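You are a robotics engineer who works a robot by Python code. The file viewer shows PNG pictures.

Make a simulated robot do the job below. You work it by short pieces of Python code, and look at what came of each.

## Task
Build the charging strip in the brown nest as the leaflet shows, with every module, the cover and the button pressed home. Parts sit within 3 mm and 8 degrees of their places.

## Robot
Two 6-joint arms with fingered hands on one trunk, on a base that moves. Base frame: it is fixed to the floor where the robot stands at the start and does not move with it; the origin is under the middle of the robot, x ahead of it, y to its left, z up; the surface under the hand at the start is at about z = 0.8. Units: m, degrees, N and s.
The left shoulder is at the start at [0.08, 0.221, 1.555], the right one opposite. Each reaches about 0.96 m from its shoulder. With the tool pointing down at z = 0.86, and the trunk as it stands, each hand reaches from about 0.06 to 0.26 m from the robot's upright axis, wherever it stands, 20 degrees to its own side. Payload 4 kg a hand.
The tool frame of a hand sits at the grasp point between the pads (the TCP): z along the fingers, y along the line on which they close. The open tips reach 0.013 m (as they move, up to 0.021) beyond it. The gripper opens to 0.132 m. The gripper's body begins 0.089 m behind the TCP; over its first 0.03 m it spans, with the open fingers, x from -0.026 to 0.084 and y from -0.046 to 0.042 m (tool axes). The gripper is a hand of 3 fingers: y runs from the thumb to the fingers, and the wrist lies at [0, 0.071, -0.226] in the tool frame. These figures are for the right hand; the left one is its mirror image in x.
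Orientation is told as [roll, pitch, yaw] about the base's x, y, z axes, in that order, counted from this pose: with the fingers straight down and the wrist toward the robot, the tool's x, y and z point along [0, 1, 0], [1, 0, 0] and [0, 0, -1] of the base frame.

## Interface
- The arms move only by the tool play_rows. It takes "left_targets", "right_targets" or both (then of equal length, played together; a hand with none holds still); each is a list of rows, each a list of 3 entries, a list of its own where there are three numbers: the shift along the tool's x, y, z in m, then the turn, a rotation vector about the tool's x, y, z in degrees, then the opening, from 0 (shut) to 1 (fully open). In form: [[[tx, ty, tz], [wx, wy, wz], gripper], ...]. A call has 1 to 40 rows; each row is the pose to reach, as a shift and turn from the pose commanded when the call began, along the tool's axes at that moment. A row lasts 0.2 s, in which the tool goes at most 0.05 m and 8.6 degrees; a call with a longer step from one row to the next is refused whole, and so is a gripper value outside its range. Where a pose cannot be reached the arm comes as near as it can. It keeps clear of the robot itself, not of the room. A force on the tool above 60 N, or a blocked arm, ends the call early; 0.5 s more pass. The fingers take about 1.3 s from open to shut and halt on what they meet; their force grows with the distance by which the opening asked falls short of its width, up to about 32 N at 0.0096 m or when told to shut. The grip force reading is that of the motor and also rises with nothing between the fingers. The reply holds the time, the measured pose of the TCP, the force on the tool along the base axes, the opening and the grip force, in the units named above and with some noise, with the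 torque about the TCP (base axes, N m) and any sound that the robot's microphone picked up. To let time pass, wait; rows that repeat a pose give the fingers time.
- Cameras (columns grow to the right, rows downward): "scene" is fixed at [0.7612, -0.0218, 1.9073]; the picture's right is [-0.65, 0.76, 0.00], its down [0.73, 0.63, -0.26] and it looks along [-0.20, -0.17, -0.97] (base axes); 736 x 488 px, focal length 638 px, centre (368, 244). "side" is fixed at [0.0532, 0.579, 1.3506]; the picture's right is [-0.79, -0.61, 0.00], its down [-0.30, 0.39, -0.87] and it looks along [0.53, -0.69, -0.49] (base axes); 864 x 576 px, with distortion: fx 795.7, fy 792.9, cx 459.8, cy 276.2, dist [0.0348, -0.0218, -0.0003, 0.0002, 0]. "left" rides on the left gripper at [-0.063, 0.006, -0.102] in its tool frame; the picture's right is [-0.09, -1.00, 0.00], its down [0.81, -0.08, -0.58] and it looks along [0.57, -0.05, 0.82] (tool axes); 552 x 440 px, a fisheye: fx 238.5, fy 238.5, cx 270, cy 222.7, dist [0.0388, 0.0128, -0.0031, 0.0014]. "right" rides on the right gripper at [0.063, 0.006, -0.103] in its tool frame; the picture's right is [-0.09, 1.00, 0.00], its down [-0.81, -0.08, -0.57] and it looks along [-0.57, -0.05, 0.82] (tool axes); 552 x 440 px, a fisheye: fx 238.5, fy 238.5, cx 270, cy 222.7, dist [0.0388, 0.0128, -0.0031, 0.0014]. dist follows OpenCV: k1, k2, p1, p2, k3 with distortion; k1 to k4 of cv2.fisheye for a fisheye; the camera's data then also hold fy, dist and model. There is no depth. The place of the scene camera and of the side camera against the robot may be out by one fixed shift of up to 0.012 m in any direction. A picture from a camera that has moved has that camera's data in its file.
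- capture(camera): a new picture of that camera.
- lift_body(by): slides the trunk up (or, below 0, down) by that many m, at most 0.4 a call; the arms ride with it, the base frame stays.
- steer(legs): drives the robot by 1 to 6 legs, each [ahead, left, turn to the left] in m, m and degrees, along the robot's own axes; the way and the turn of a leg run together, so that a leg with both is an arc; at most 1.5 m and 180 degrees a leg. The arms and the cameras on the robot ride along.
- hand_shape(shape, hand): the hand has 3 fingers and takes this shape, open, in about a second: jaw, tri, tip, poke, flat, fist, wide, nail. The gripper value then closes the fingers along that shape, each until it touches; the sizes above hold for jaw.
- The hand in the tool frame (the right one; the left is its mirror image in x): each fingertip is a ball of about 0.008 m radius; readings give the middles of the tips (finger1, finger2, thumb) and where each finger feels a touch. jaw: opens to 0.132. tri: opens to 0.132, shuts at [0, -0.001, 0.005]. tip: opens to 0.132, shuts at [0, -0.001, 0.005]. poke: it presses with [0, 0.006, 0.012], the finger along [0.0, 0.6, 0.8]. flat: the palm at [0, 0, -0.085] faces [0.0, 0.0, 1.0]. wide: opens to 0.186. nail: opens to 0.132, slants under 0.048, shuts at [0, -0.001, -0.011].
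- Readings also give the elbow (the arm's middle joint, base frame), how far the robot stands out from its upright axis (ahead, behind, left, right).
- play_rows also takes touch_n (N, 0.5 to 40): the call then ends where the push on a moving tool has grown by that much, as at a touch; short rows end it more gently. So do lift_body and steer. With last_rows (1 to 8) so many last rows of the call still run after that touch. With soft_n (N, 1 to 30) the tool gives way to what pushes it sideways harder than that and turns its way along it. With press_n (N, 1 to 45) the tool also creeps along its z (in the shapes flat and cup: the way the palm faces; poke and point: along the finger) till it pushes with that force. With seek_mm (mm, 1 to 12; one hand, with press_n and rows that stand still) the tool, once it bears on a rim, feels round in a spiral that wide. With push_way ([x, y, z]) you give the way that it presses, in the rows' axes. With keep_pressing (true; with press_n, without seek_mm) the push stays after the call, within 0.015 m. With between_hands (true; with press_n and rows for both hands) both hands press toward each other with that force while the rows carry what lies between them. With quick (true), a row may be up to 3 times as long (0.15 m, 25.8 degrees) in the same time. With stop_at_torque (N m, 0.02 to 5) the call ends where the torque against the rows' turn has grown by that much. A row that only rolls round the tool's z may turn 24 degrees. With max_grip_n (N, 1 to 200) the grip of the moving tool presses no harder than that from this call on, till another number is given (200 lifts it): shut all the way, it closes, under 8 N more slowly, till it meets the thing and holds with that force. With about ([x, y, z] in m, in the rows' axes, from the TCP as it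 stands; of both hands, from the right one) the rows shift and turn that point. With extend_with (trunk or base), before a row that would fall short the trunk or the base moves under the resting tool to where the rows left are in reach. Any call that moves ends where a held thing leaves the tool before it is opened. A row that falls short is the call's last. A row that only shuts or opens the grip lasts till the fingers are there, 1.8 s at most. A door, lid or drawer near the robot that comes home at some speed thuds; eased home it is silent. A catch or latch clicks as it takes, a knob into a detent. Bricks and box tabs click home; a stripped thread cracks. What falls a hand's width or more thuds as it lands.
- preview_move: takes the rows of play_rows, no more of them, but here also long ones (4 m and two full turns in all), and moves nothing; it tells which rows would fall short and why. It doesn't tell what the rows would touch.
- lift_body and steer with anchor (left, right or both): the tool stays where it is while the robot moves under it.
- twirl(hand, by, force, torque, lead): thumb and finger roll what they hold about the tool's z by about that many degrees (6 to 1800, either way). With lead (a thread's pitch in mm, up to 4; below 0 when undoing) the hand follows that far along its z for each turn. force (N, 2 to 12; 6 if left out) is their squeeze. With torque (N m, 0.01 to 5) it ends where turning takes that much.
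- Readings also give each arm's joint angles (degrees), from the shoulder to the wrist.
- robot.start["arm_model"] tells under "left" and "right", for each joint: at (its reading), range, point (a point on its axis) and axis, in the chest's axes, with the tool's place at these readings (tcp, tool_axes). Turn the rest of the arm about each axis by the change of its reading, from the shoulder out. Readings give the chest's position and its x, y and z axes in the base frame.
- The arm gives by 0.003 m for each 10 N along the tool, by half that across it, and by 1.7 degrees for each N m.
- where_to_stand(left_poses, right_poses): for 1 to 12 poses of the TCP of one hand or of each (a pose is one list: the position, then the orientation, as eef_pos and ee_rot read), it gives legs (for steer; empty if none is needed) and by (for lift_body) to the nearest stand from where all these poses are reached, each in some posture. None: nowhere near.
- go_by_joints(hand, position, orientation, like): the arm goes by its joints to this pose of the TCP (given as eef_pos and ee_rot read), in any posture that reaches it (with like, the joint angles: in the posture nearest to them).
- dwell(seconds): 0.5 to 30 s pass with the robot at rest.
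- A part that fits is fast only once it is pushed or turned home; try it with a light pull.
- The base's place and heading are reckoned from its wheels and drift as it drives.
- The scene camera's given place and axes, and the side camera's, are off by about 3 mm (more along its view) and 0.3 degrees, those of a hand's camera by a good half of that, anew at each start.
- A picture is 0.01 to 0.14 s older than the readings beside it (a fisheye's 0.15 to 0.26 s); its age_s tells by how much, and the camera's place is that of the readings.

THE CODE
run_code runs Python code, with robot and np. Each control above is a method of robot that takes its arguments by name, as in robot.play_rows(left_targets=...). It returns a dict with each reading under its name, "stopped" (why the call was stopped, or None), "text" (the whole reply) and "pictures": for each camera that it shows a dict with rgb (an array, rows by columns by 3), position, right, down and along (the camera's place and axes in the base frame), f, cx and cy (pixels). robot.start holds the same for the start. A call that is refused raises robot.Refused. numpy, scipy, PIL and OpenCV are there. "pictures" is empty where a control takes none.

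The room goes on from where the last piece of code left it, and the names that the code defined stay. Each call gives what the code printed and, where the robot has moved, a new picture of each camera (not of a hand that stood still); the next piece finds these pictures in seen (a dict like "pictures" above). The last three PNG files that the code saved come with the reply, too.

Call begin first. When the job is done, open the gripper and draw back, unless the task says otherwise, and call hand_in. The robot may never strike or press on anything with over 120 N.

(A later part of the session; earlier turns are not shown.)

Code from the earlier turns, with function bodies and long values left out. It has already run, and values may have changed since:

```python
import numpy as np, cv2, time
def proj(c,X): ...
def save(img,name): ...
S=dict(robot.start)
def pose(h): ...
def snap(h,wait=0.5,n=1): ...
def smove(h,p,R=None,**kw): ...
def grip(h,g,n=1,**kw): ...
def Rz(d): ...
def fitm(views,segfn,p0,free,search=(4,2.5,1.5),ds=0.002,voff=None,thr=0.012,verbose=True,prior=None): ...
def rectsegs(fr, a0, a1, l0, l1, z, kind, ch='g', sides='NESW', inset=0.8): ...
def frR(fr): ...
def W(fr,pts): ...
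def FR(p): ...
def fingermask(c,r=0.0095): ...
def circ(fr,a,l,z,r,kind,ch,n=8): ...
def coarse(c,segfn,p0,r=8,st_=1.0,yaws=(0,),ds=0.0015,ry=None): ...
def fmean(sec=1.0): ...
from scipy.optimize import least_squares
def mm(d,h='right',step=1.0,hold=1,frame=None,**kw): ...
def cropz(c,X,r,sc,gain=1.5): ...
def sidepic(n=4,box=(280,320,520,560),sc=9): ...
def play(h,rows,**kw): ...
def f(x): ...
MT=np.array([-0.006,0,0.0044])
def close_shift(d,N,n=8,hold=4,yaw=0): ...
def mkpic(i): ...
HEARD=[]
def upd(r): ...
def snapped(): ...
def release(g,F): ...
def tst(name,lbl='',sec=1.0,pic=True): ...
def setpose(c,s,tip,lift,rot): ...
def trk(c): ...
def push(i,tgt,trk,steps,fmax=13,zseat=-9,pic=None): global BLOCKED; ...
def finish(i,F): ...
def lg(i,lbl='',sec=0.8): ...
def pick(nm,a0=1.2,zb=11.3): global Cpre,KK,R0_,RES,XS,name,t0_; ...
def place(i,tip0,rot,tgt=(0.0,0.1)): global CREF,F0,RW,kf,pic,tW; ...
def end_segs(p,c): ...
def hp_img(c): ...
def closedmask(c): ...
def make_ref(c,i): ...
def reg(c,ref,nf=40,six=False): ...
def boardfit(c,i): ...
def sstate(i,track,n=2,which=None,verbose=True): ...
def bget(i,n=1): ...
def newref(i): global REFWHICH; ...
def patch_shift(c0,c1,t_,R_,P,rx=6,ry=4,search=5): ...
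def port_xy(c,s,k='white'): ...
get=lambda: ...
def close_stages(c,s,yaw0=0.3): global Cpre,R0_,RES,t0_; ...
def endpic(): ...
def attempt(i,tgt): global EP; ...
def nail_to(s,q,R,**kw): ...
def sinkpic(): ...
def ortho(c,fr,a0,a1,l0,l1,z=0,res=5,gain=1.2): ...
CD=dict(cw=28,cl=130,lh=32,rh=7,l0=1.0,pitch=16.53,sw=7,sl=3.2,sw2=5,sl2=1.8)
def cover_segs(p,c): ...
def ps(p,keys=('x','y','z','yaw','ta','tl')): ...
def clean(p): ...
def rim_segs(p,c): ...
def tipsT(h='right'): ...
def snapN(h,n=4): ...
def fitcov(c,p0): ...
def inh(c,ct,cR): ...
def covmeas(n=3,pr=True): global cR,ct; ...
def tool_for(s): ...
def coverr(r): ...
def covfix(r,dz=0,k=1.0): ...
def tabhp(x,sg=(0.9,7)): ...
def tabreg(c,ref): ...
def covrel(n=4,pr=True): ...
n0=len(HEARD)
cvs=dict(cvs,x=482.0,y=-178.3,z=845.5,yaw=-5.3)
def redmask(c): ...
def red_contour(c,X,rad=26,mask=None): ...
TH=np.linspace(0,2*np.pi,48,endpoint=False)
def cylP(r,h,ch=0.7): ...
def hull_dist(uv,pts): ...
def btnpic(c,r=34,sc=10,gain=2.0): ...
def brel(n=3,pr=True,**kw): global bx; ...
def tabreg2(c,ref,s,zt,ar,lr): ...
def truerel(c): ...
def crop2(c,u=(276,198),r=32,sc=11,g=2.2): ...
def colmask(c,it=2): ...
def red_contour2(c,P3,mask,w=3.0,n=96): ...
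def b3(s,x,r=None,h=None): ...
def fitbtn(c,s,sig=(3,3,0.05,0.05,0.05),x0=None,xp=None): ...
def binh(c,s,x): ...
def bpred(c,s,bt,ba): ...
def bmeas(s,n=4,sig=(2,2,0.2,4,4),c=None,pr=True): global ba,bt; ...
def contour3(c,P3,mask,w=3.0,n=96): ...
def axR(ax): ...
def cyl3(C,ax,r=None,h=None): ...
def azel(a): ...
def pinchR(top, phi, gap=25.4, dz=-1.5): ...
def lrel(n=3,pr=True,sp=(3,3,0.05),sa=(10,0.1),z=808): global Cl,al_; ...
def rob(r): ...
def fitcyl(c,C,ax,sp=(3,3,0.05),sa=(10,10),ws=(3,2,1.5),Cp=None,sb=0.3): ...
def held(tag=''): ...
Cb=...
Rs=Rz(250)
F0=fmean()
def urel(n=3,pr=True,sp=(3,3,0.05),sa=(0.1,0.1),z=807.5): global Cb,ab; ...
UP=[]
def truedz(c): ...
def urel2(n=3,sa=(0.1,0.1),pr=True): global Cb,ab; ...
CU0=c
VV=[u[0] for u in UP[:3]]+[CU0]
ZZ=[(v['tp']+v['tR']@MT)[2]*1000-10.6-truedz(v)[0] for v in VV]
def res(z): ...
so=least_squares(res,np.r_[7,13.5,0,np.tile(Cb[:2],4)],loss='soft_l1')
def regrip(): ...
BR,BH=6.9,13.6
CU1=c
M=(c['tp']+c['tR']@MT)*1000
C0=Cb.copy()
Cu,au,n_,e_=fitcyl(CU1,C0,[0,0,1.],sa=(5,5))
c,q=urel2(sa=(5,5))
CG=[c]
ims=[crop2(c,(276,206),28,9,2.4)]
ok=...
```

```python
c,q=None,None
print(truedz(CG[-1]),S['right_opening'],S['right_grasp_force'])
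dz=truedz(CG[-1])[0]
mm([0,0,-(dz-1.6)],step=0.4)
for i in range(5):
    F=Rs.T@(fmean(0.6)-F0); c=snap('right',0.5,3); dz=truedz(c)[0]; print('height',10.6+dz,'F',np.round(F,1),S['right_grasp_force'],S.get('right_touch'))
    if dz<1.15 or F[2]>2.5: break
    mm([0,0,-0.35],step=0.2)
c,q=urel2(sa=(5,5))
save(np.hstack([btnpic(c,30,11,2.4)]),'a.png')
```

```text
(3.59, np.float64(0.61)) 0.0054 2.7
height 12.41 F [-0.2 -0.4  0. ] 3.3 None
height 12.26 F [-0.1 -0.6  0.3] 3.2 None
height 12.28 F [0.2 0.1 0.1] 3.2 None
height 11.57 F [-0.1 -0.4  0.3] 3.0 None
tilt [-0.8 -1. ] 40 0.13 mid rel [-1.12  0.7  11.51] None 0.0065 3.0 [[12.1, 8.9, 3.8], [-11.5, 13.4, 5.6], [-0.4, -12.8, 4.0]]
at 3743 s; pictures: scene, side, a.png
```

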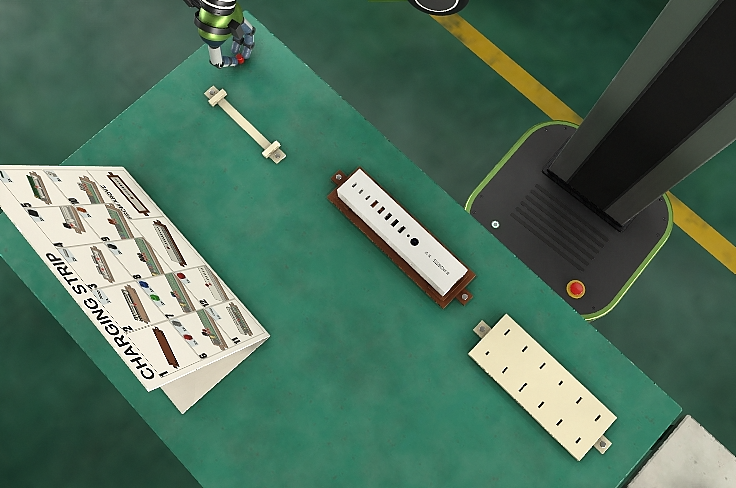

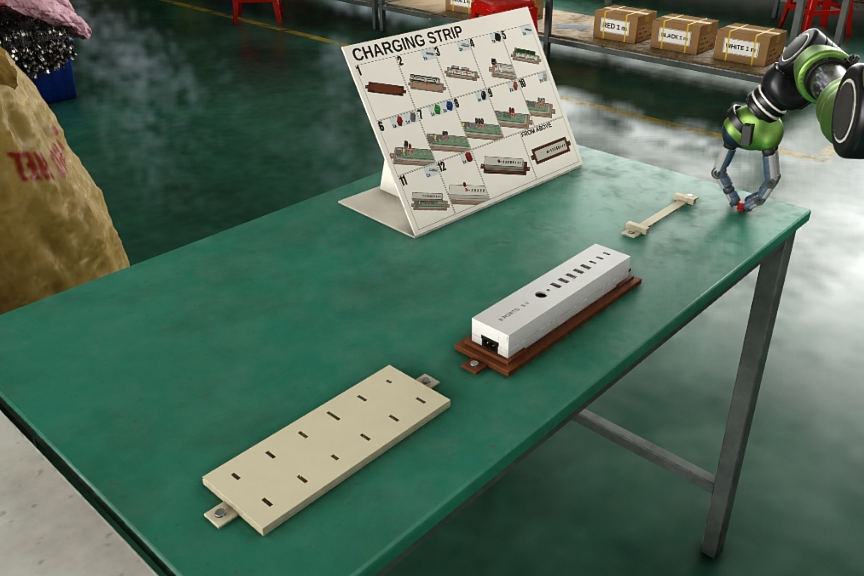

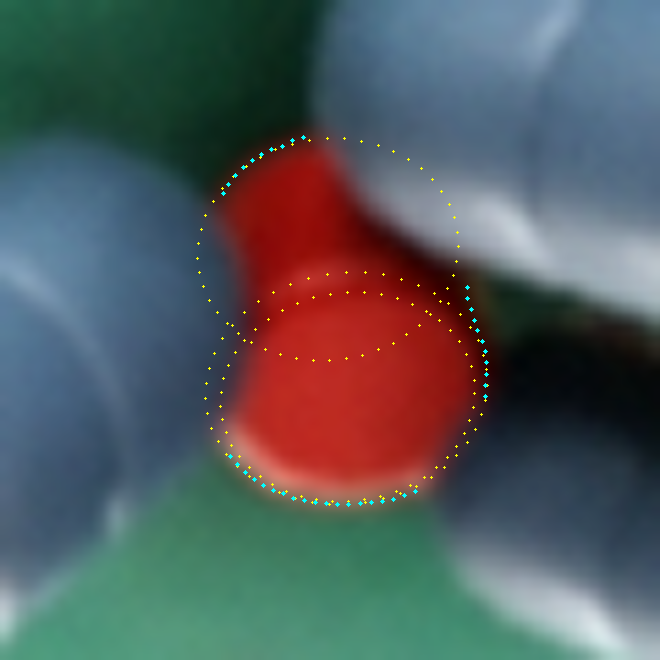

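```python
CU2=c
close_shift([0,1.0,0.15],7,n=4,hold=3); held('closed'); c,q=urel2(sa=(5,5)); print('F',np.round(Rs.T@(fmean(0.6)-F0),1)); CG=[c]; qG=q
r_=mm([0,0,3],step=0.6); ok=held('lifted'); CG.append(snap('right',0.5,4))
if ok:
    for d in ([-20,0,0],[20,0,0]):
        r_=mm(d,step=6,hold=0); ok=held('moved')
        if not ok or r_.get('stopped'): break
    fmean(4); held('4 s'); fmean(6); held('10 s'); CG.append(snap('right',0.5,4))
save(np.hstack([crop2(x,(276,206),28,9,2.4) for x in CG]),'a.png')
```

```text
closed held gap 28.5 [None, [-7.5, 7.9, 5.5], [-3.5, -5.3, 4.8]] 3.0 [[-11.5, 13.4, 5.6], [-0.4, -12.8, 4.0]]
tilt [-1.2 -1.3] 41 0.11 mid rel [-0.98  0.77 11.62] None 0.0065 3.1 [[12.1, 8.9, 3.8], [-11.5, 13.4, 5.6], [-0.4, -12.8, 4.0]]
F [-0.2 -0.3 -0.2]
lifted held gap 28.5 [None, [-7.2, 8.0, 5.3], [-2.5, -4.7, 4.7]] 3.3 [[-11.5, 13.4, 5.6], [-0.4, -12.8, 4.0]]
moved held gap 28.5 [None, [-7.7, 7.9, 5.3], [-3.1, -5.0, 5.0]] 3.5 [[-11.5, 13.4, 5.6], [-0.4, -12.8, 4.0]]
moved held gap 28.5 [None, [-7.5, 8.8, 4.6], [-3.2, -5.1, 5.2]] 2.8 [[-11.5, 13.4, 5.6], [-0.4, -12.8, 4.0]]
4 s held gap 28.5 [None, [-7.7, 7.9, 5.2], [-2.7, -5.0, 5.8]] 2.8 [[-11.5, 13.4, 5.6], [-0.4, -12.8, 4.0]]
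10 s held gap 28.5 [None, [-8.1, 7.7, 5.4], [-2.7, -5.3, 5.4]] 2.7 [[-11.5, 13.4, 5.6], [-0.4, -12.8, 4.0]]
at 3761 s; pictures: scene, side, a.png
```

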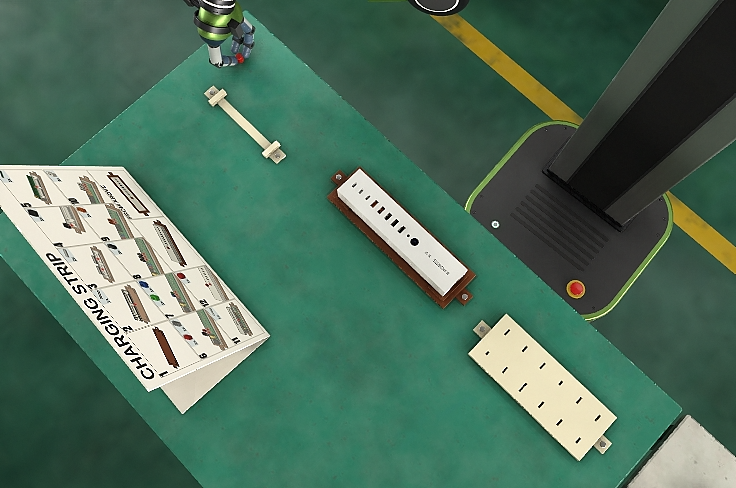

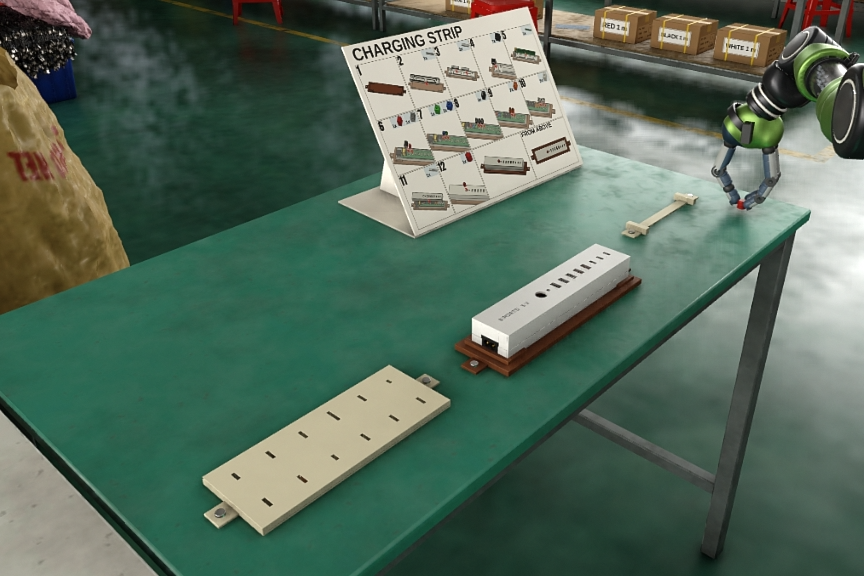

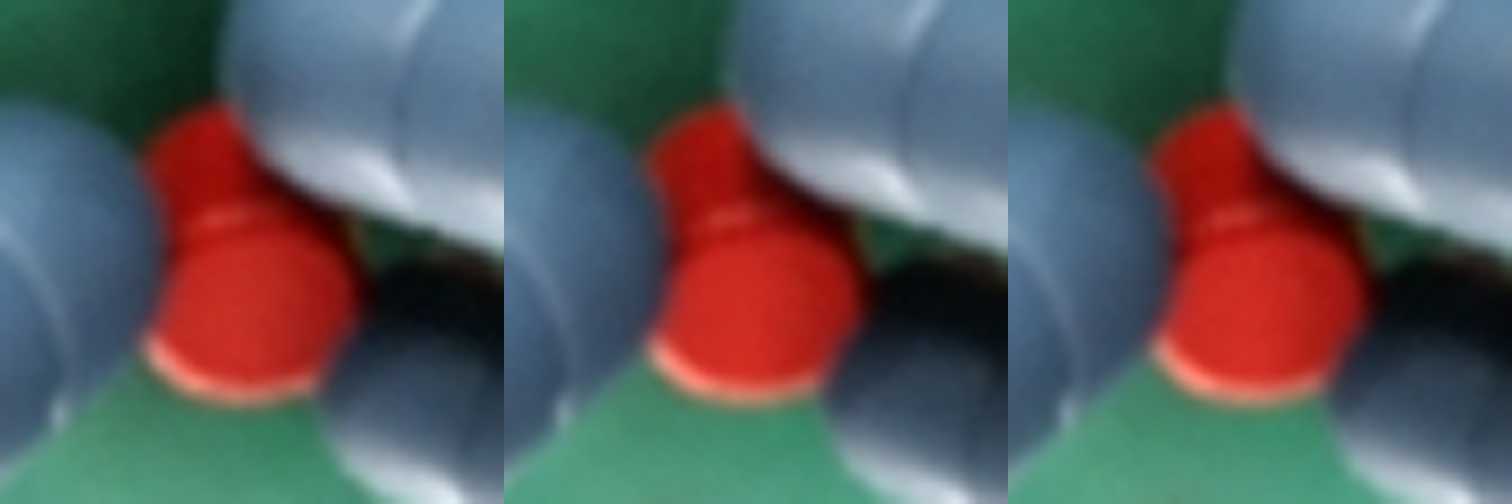

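```python
def carry(M,R,step=0.008,**kw):
    r_=smove('right',np.array(M)/1000-R@MT,R,step=step,astep=2.0,**kw); t=S.get('right_touch'); T_=np.array(S['right_fingertips'])*1000
    gap=np.linalg.norm(T_[1]-T_[2]); ok=gap>25 and not any('left the' in h for h in HEARD[n0:]) and bool(t) and t[1] is not None and t[2] is not None
    print(np.round((pose('right')[0]+pose('right')[1]@MT)*1000),'ok' if ok else 'CHECK',round(gap,1),S['right_grasp_force'],np.round(S['right_force'],1)); return ok
n0=len(HEARD); Ra=pinchR(Rz(250)[:,0],0); Rb2=pinchR(Rz(268)[:,0],0); zc=801+11.6+7
M=(pose('right')[0]+pose('right')[1]@MT)*1000
ok=carry([M[0],M[1],zc],Ra,step=0.001)
for P,R_ in (([408,-520,zc],Ra),([425,-400,zc],Ra),([560,-385,zc],Rb2),([590,-270,zc],Rb2),([590,-156,zc],Rb2)):
    if not ok: break
    ok=carry(P,R_)
c=snap('right',0.5,4); CG.append(c)
save(np.hstack([crop2(x,(276,206),28,9,2.4) for x in CG[-2:]]),'a.png')
```

```text
[ 403. -644.  820.] ok 28.5 3.0 [0.  0.9 0.4]
[ 408. -521.  821.] ok 28.5 3.4 [ 0.5 -0.5 -0.2]
[ 425. -398.  819.] ok 28.5 3.1 [-0.8 -0.9 -0.1]
[ 559. -388.  820.] ok 28.5 3.4 [-0.4  0.1 -0.8]
[ 591. -270.  818.] ok 28.5 2.9 [-0.4  0.   1.2]
[ 590. -154.  819.] ok 28.5 3.1 [-0.8 -0.5  0.2]
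at 3784 s; pictures: scene, right, side, a.png
```

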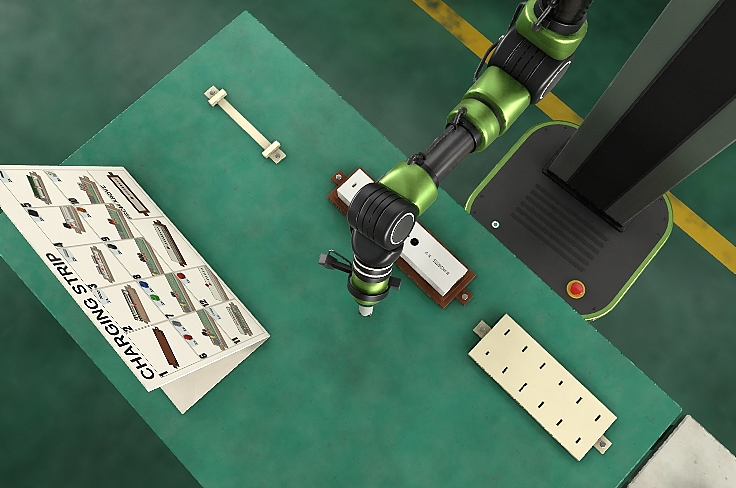

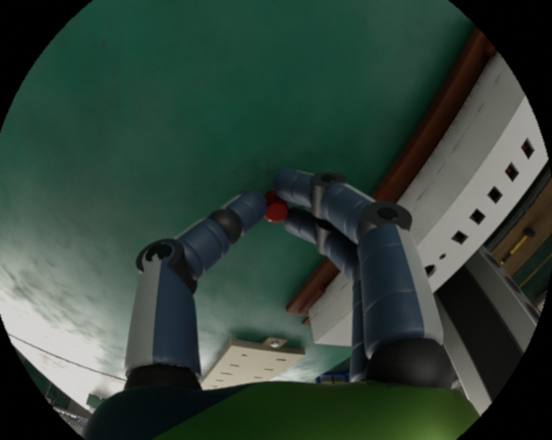

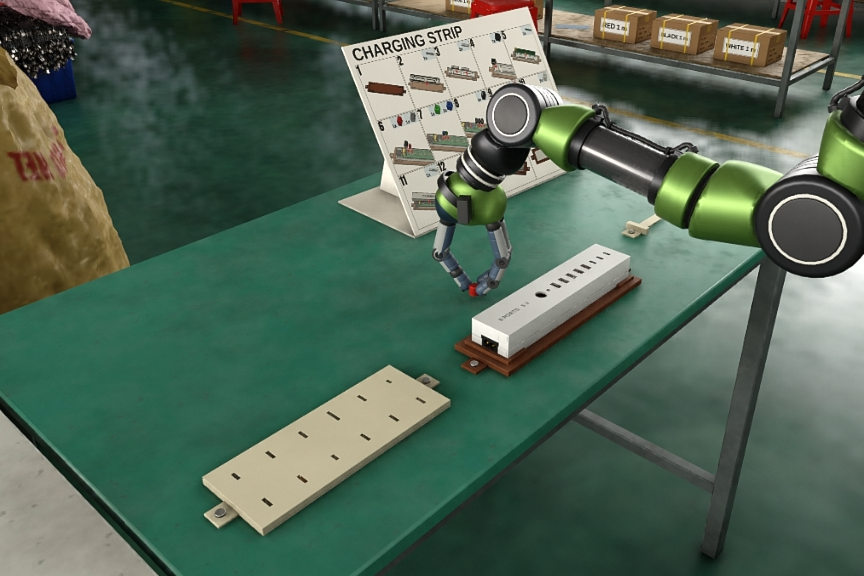

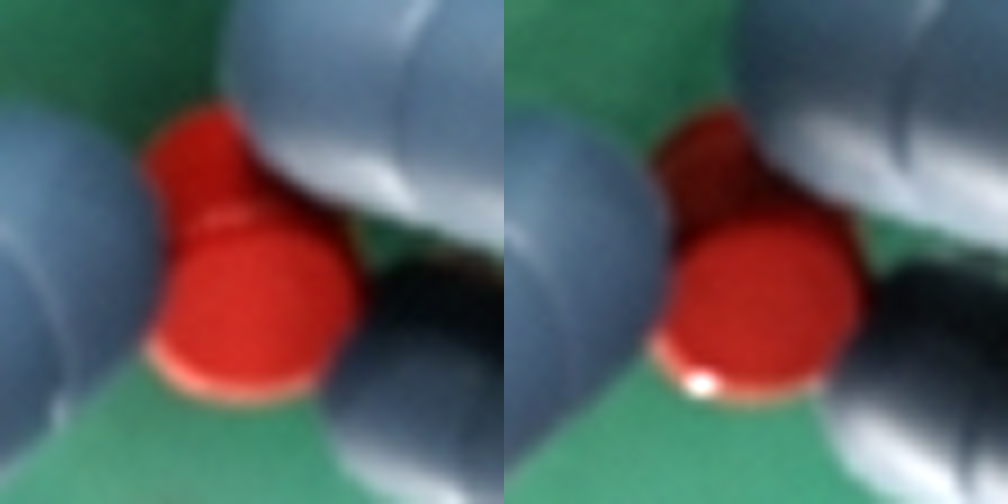

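```python
Rs=Rz(268); zc=846+11.6+8
ok=carry([590,-156,zc],Rb2,step=0.004)
if ok: ok=carry([486,-125,zc],Rb2,step=0.006)
c=snap('right',0.6,6); HV2=c; fingermask(c)
def cover_segs2(p,c):
    fr=FR(p); p={**CD,**p}; ch=(0,1.0,0); cp=frR(fr).T@(c['position']-W(fr,[0,0,0]))*1000
    s=rectsegs(fr,-p['cw'],p['cw'],-p['cl'],p['cl'],0,1,(0,0,1.0),sides='W'+('E' if cp[0]<26 else ''),inset=2)
    s+=circ(fr,0,17.0,0,2.3,-1,ch,n=8)
    for k in range(8):
        l=p['l0']-k*p['pitch']; w,h_=(p['sw'],p['sl']) if k<5 else (p['sw2'],p['sl2'])
        s+=rectsegs(fr,-w,w,l-h_,l+h_,0,-1,ch,inset=0.7)
    return s
p=coarse(c,cover_segs2,cvs,r=9,st_=1.0,yaws=(-1,0,1)); r=fitm([c],cover_segs2,p,['x','y','z','yaw'],verbose=False); print(ps(r),r['_n'],round(r['_e'],2)); cvn=clean(r)
im=np.ascontiguousarray(ortho(c,FR(cvn),-32,32,-25,60,res=12,gain=1.5))
cv2.circle(im,(32*12,int((60-32)*12)),int(7.2*12),(0,255,255),1); save(im,'a.png')
```

```text
[ 589. -157.  867.] ok 28.5 3.1 [-0.3  0.1  0.5]
[ 487. -125.  865.] ok 28.5 2.9 [0.5 0.1 0.1]
x=484.09 y=-185.96 z=845.80 yaw=-5.96 ta=0.00 tl=0.00 157 0.09
at 3793 s; pictures: scene, right, side, a.png
```

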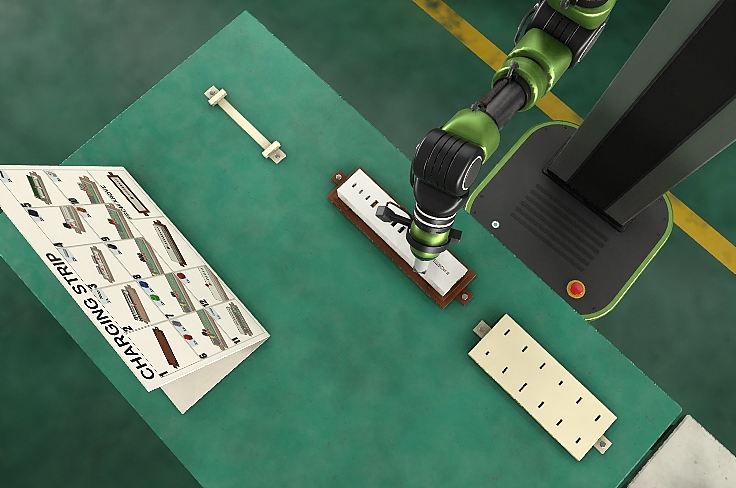

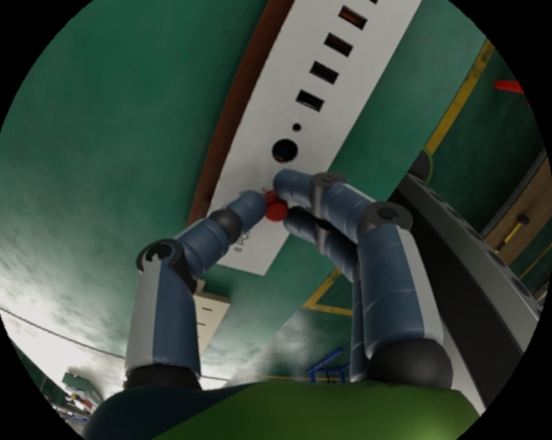

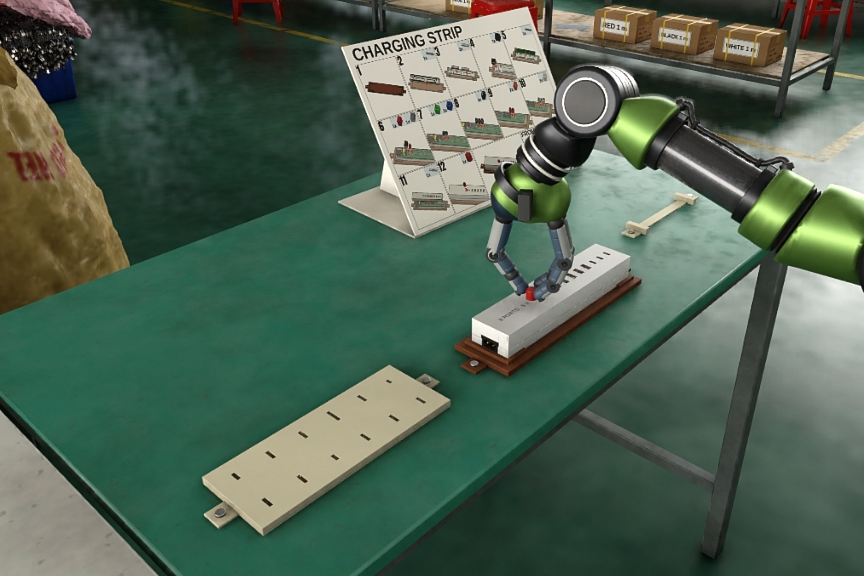

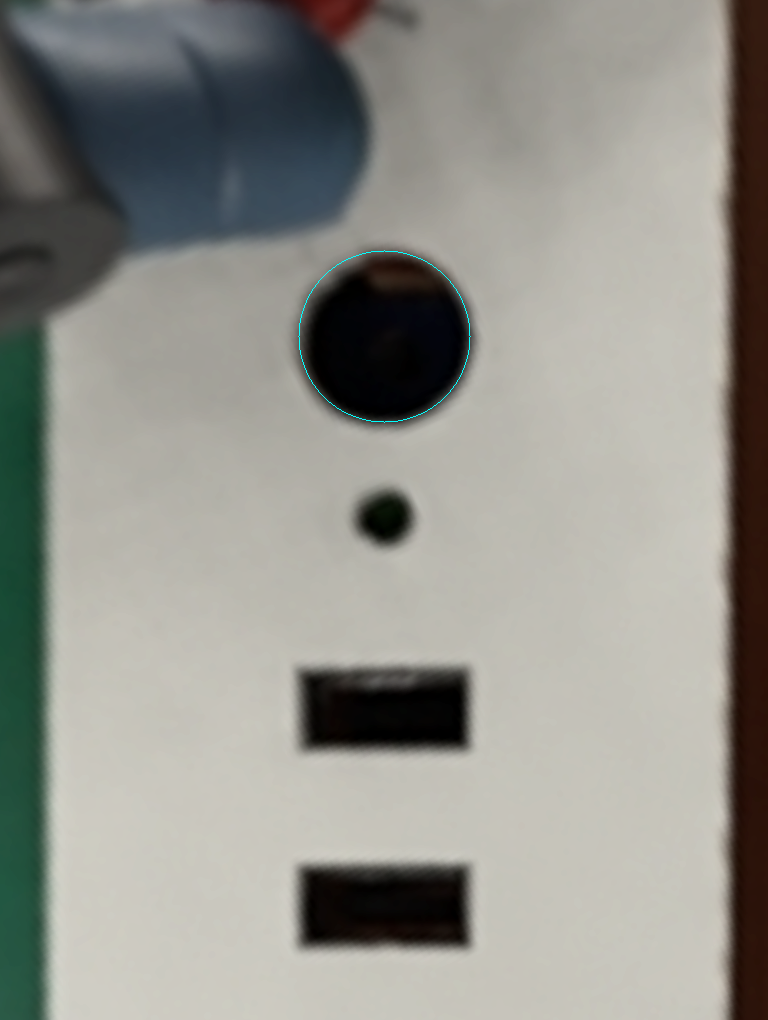

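```python
def inhand_btn(c,Cb_,ab_): return c['tR'].T@(Cb_-c['tp']*1000),c['tR'].T@ab_
c0=CG[0]; M=(c0['tp']+c0['tR']@MT)*1000; RsK=Rs; Rs=Rz(250)
C0=M+Rs@[1,-0.8,-11.6+BH/2]; Cg,ag,n_,e_=fitcyl(c0,C0,[0,0,1.],sa=(5,5)); bC,bA=inhand_btn(c0,Cg,ag); bA0=c0['tR'].T@np.array([0,0,1.])
Cz,az_,n_,e_=fitcyl(c0,C0,[0,0,1.],sa=(0.05,0.05)); bC0,_=inhand_btn(c0,Cz,az_); Rs=RsK
print('centre',np.round(bC,2),'foot',np.round(bC-bA*BH/2,2),'| upright: foot',np.round(bC0-bA0*BH/2,2))
def btn_now(c,sa=(4,4)):
    C,a,n_,e_=fitcyl(c,c['tp']*1000+c['tR']@bC0,c['tR']@bA0,sa=sa); return C,a,n_,e_
C,a,n_,e_=btn_now(HV2); x,y=inhand_btn(HV2,C,a); print('now: foot',np.round(x-y*BH/2,2),'tilt',np.round(np.degrees(Rs.T@a)[:2],1),n_,round(e_,2))
FT=bC0-bA0*BH/2
def holerel(n=4,pr=True):
    global cvn
    c=snap('right',0.5,n); fingermask(c); r=fitm([c],cover_segs2,cvn,['x','y','z','yaw'],verbose=False); cvn=clean(r); H=W(FR(cvn),[0,32,0])*1000
    q=Rs.T@(c['tp']*1000+c['tR']@FT-H); C,a,n_,e_=btn_now(c); qf=Rs.T@(C-a*BH/2-H); F=Rs.T@(fmean(0.6)-F0); t=S.get('right_touch')
    if pr: print('foot',np.round(q,2),'fit foot',np.round(qf[:2],2),'tilt',np.round(np.degrees(Rs.T@a)[:2],1),n_,'F',np.round(F,1),S['right_grasp_force'],None if not t else [None if x is None else np.round(np.array(x)*1000,1).tolist() for x in t],r['_n'],round(r['_e'],2))
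    c['H']=H; return c,q,F
def holepic(c,r=26,sc=13,gain=1.8):
    im,x0,y0=cropz(c,c['H']/1000+[0,0,0.004],r,sc,gain); P=(c['H']+np.c_[7.2*np.cos(TH),7.2*np.sin(TH),0*TH])/1000
    for u in (proj(c,P)-[x0,y0]+0.5)*sc: cv2.circle(im,(int(u[0]),int(u[1])),2,(0,255,255),-1)
    for u in (proj(c,c['b3'])-[x0,y0]+0.5)*sc: cv2.circle(im,(int(u[0]),int(u[1])),1,(255,255,0),-1)
    return im
F0=fmean(); c,q,F=holerel()
mm([-q[0],-q[1],0],step=3); c,q,F=holerel()
mm([-0.8*q[0],-0.8*q[1],3-q[2]],step=0.8); c,q,F=holerel()
save(holepic(c),'a.png'); save(sidepic(6,(270,320,510,575),16),'b.png')
```

```text
centre [-5.32  0.9   9.23] foot [-4.99  0.53 16.01] | upright: foot [-5.12  0.58 16.02]
now: foot [-5.33  0.87 16.03] tilt [1.9 1.8] 24 0.06
foot [-27.56  -3.05   7.33] fit foot [-27.63  -3.39] tilt [1.9 1.8] 24 F [ 0.2  0.3 -0.1] 2.9 [None, [-7.8, 7.7, 4.8], [-2.2, -5.2, 4.7]] 156 0.08
foot [ 0.66 -0.13  6.84] fit foot [ 1.48 -0.38] tilt [-0.5  2.2] 23 F [-0.   0.1  0. ] 3.1 [None, [-8.3, 8.2, 5.5], [-3.2, -4.8, 5.4]] 183 0.07
foot [-0.28  0.68  3.32] fit foot [1.48 1.07] tilt [-1.7  0.3] 23 F [-0.1 -0.4 -0. ] 2.9 [None, [-7.6, 8.0, 5.2], [-3.5, -4.8, 4.5]] 183 0.09
at 3801 s; pictures: scene, right, side, a.png, b.png
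```

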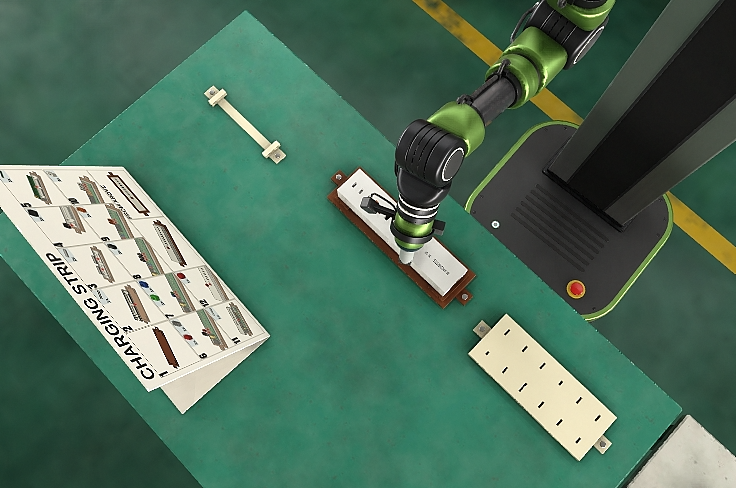

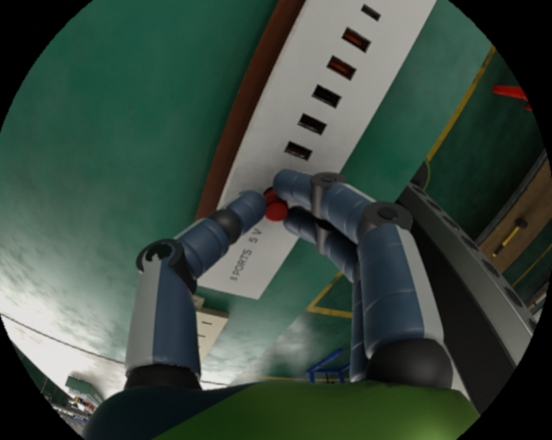

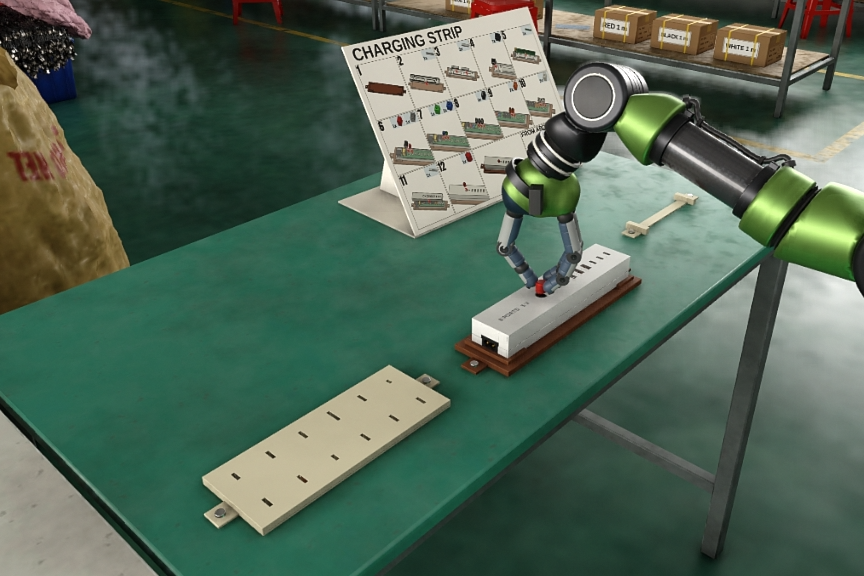

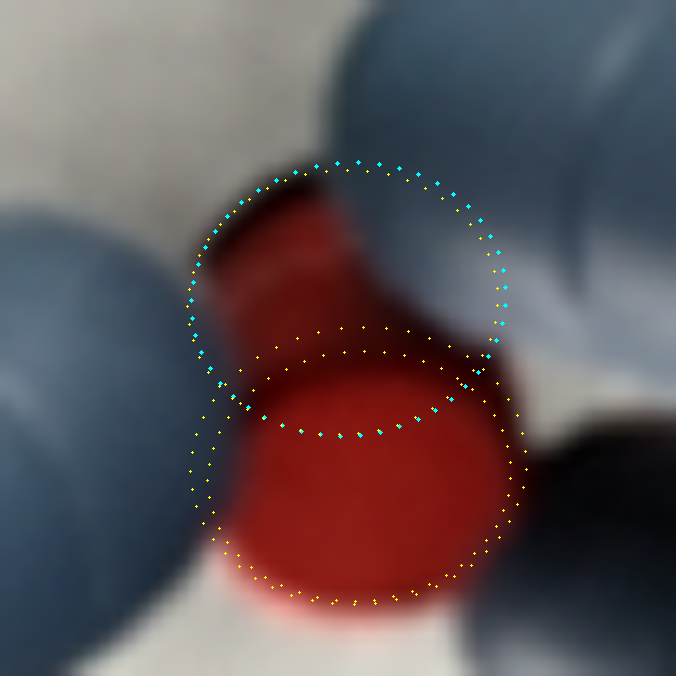

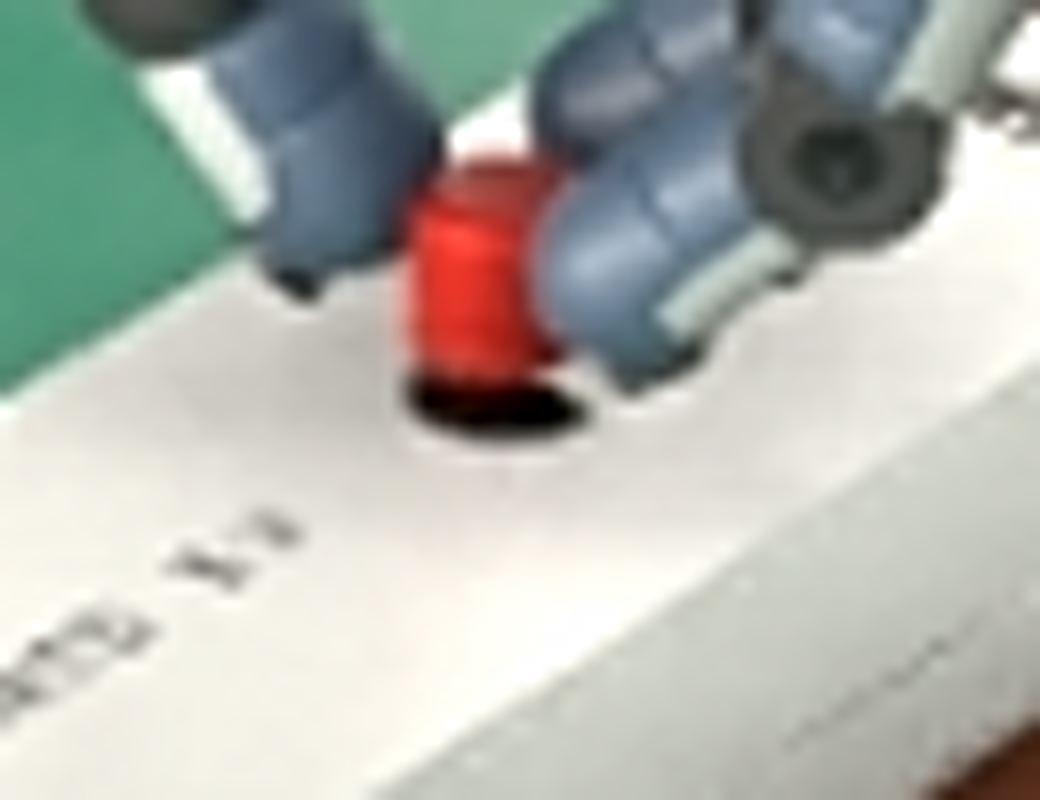

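```python
for i in range(10):
    e=np.hypot(*q[:2]); dz=-1.0 if q[2]>2.0 else (-0.5 if e<0.45 or q[2]>1.2 else 0.0)
    mm([-0.5*q[0],-0.5*q[1],dz],step=0.3); c,q,F=holerel()
    if F[2]>0.7 or q[2]<-0.8: break
save(holepic(c),'a.png'); save(sidepic(6,(270,320,510,575),16),'b.png')
```

```text
foot [0.14 0.17 2.97] fit foot [1.48 0.9 ] tilt [-1.3 -1.6] 23 F [-0.1 -0.1 -0.1] 3.5 [None, [-7.7, 8.4, 5.2], [-2.9, -5.0, 5.3]] 182 0.1
foot [-0.09  0.27  1.9 ] fit foot [1.22 0.59] tilt [-2.   0.2] 28 F [ 0.3  0.  -0.1] 3.0 [None, [-8.1, 8.1, 5.2], [-3.3, -4.7, 4.9]] 182 0.08
foot [-0.11  0.3   1.88] fit foot [1.13 0.76] tilt [-1.1 -0.6] 26 F [ 0.1 -0.3  0. ] 3.0 [None, [-8.5, 8.2, 5.0], [-2.8, -5.5, 4.9]] 182 0.09
foot [-0.35  0.46  0.34] fit foot [0.6  0.42] tilt [-0.5  1.4] 25 F [0.5 0.3 0.1] 2.7 [None, [-8.1, 7.7, 4.6], [-2.2, -5.1, 5.2]] 183 0.09
foot [ 0.04 -0.19  0.77] fit foot [0.9  0.32] tilt [ 0.2 -0.8] 24 F [-0.1 -0.2 -0.2] 3.1 [None, [-8.9, 8.5, 4.7], [-3.1, -5.2, 5.4]] 183 0.09
foot [ 0.51 -0.72  0.41] fit foot [ 1.23 -0.29] tilt [ 0.3 -0.7] 22 F [ 0.   0.1 -0.2] 3.1 [None, [-8.3, 7.9, 5.4], [-3.4, -4.7, 5.2]] 183 0.09
foot [ 0.24 -0.47  0.11] fit foot [ 0.82 -0.11] tilt [ 0.7 -0.5] 24 F [-0.2  0.1  0. ] 2.9 [None, [-8.1, 7.7, 5.0], [-3.1, -5.7, 5.3]] 183 0.1
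foot [-0.67  0.53  0.79] fit foot [0.41 0.73] tilt [-0.   0.1] 24 F [-0.1 -0.1  0. ] 2.9 [None, [-8.2, 8.4, 5.1], [-2.9, -5.2, 5.8]] 179 0.11
foot [-0.19 -0.15  0.1 ] fit foot [0.58 0.28] tilt [ 1. -1.] 26 F [ 0.1 -0.1 -0.2] 2.7 [None, [-8.4, 8.1, 4.9], [-3.0, -4.9, 4.5]] 181 0.08
foot [-0.2  -0.13  0.11] fit foot [0.56 0.29] tilt [ 0.1 -0.9] 25 F [-0.2 -0.1 -0.2] 3.4 [None, [-8.6, 7.6, 4.7], [-2.7, -5.2, 5.3]] 181 0.08
at 3820 s; pictures: scene, right, side, a.png, b.png
```

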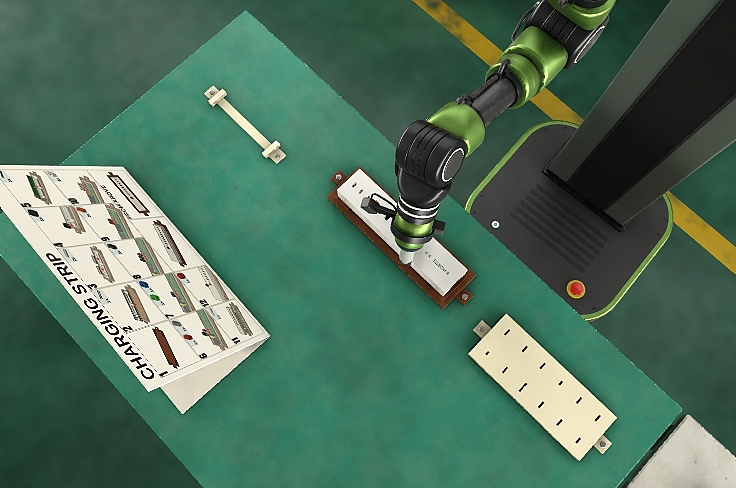

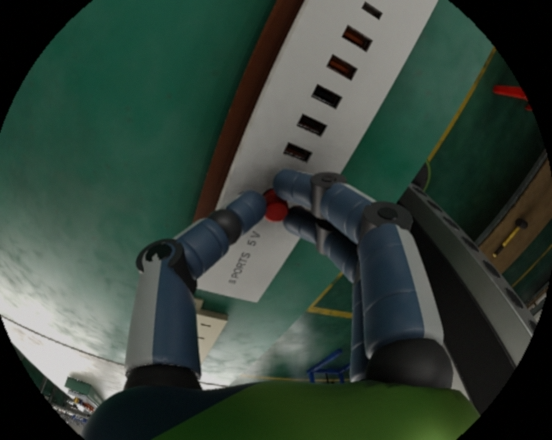

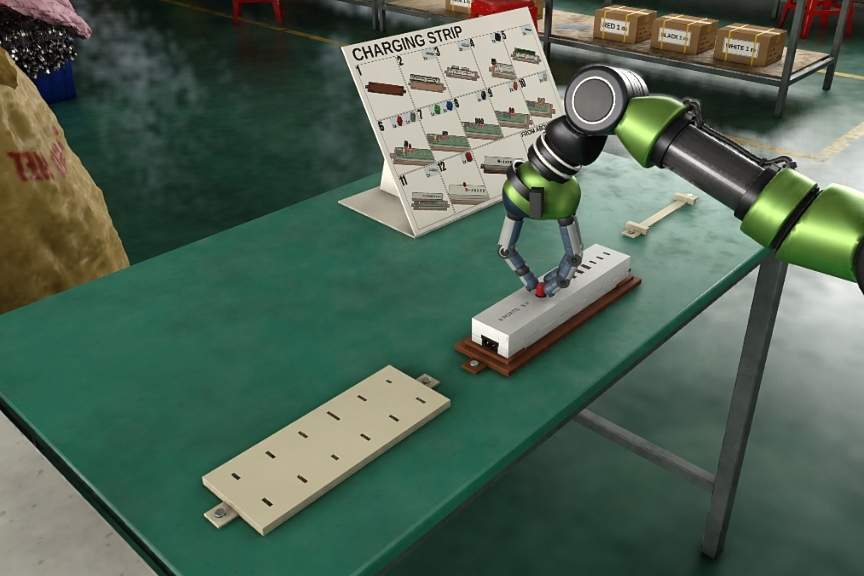

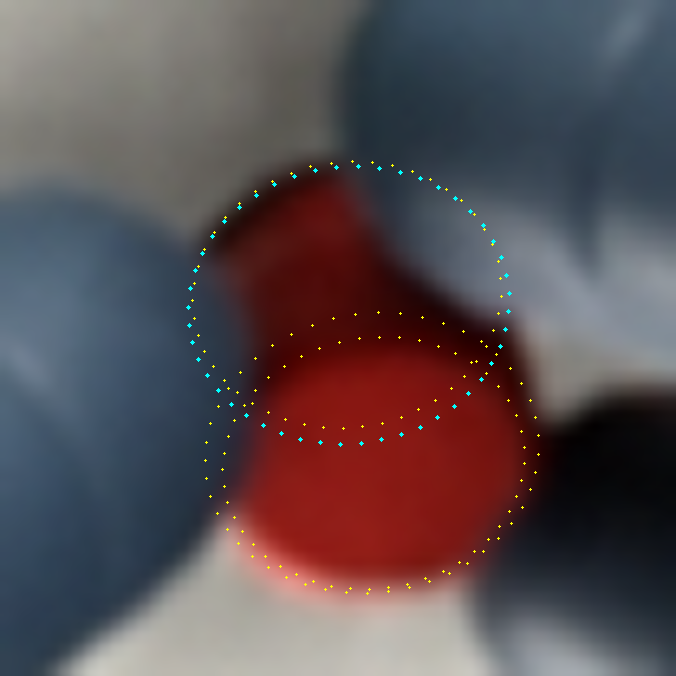

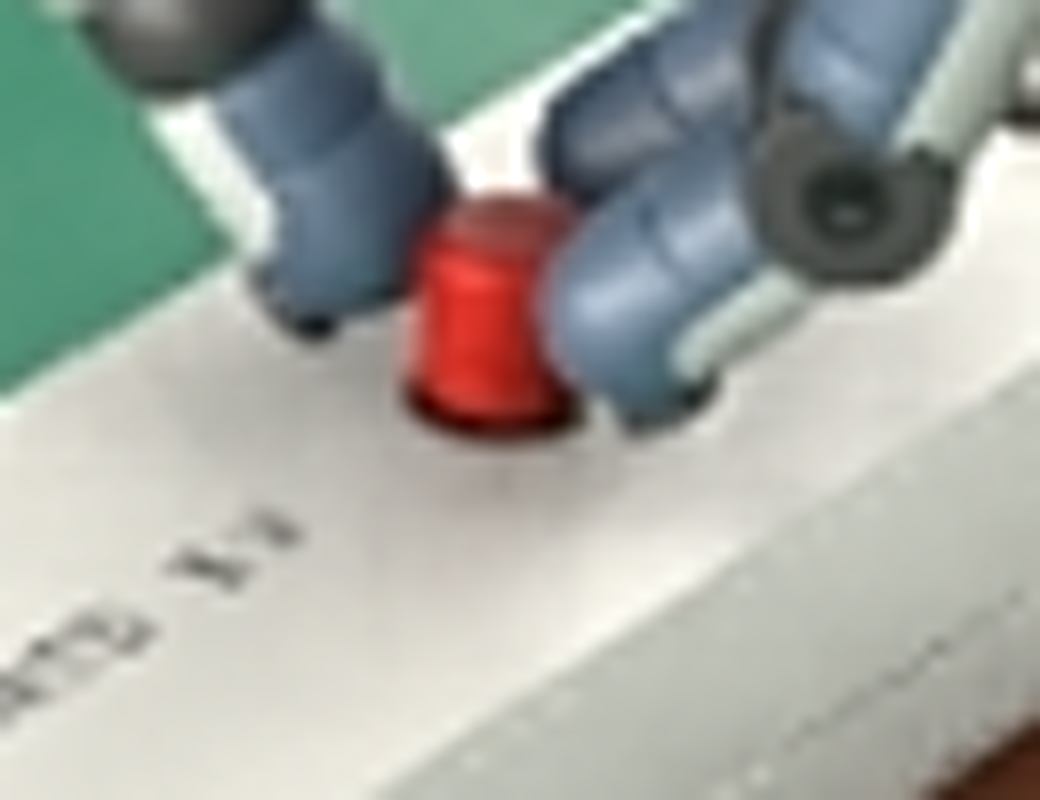

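```python
for i in range(6):
    mm([-0.3*q[0],-0.3*q[1],-0.5],step=0.25); c,q,F=holerel()
    if F[2]>0.7 or q[2]<-2: break
save(holepic(c),'a.png'); save(sidepic(6,(270,320,510,575),16),'b.png')
```

```text
foot [ 0.32  0.12 -0.56] fit foot [ 0.29 -0.07] tilt [1.2 1.1] 24 F [-0.1  0.2 -0.3] 2.3 [None, [-8.0, 8.5, 4.4], [-2.9, -4.7, 4.8]] 182 0.1
foot [ 0.35  0.1  -0.55] fit foot [ 0.37 -0.13] tilt [1.6 1.3] 24 F [ 0.2 -0.3 -0.1] 3.0 [None, [-7.2, 8.4, 5.0], [-3.1, -5.4, 4.7]] 182 0.11
foot [ 0.31 -0.01 -1.44] fit foot [ 0.31 -0.33] tilt [2.4 1.8] 25 F [-0.2 -0.1  0.1] 2.8 [None, [-7.8, 8.5, 5.0], [-1.8, -4.7, 4.7]] 179 0.1
foot [-0.01  0.11 -1.64] fit foot [ 0.31 -0.5 ] tilt [-0.2  3.1] 23 F [-0.3 -0.2  0.4] 2.8 [None, [-8.1, 7.8, 5.4], [-3.5, -5.1, 3.4]] 178 0.1
foot [ 0.03  0.07 -1.69] fit foot [ 0.36 -0.49] tilt [-0.5  2.8] 23 F [ 0.1 -0.   1. ] 3.1 [None, [-8.4, 7.9, 4.5], [-2.7, -5.4, 4.2]] 180 0.09
at 3830 s; pictures: scene, side, a.png, b.png
```

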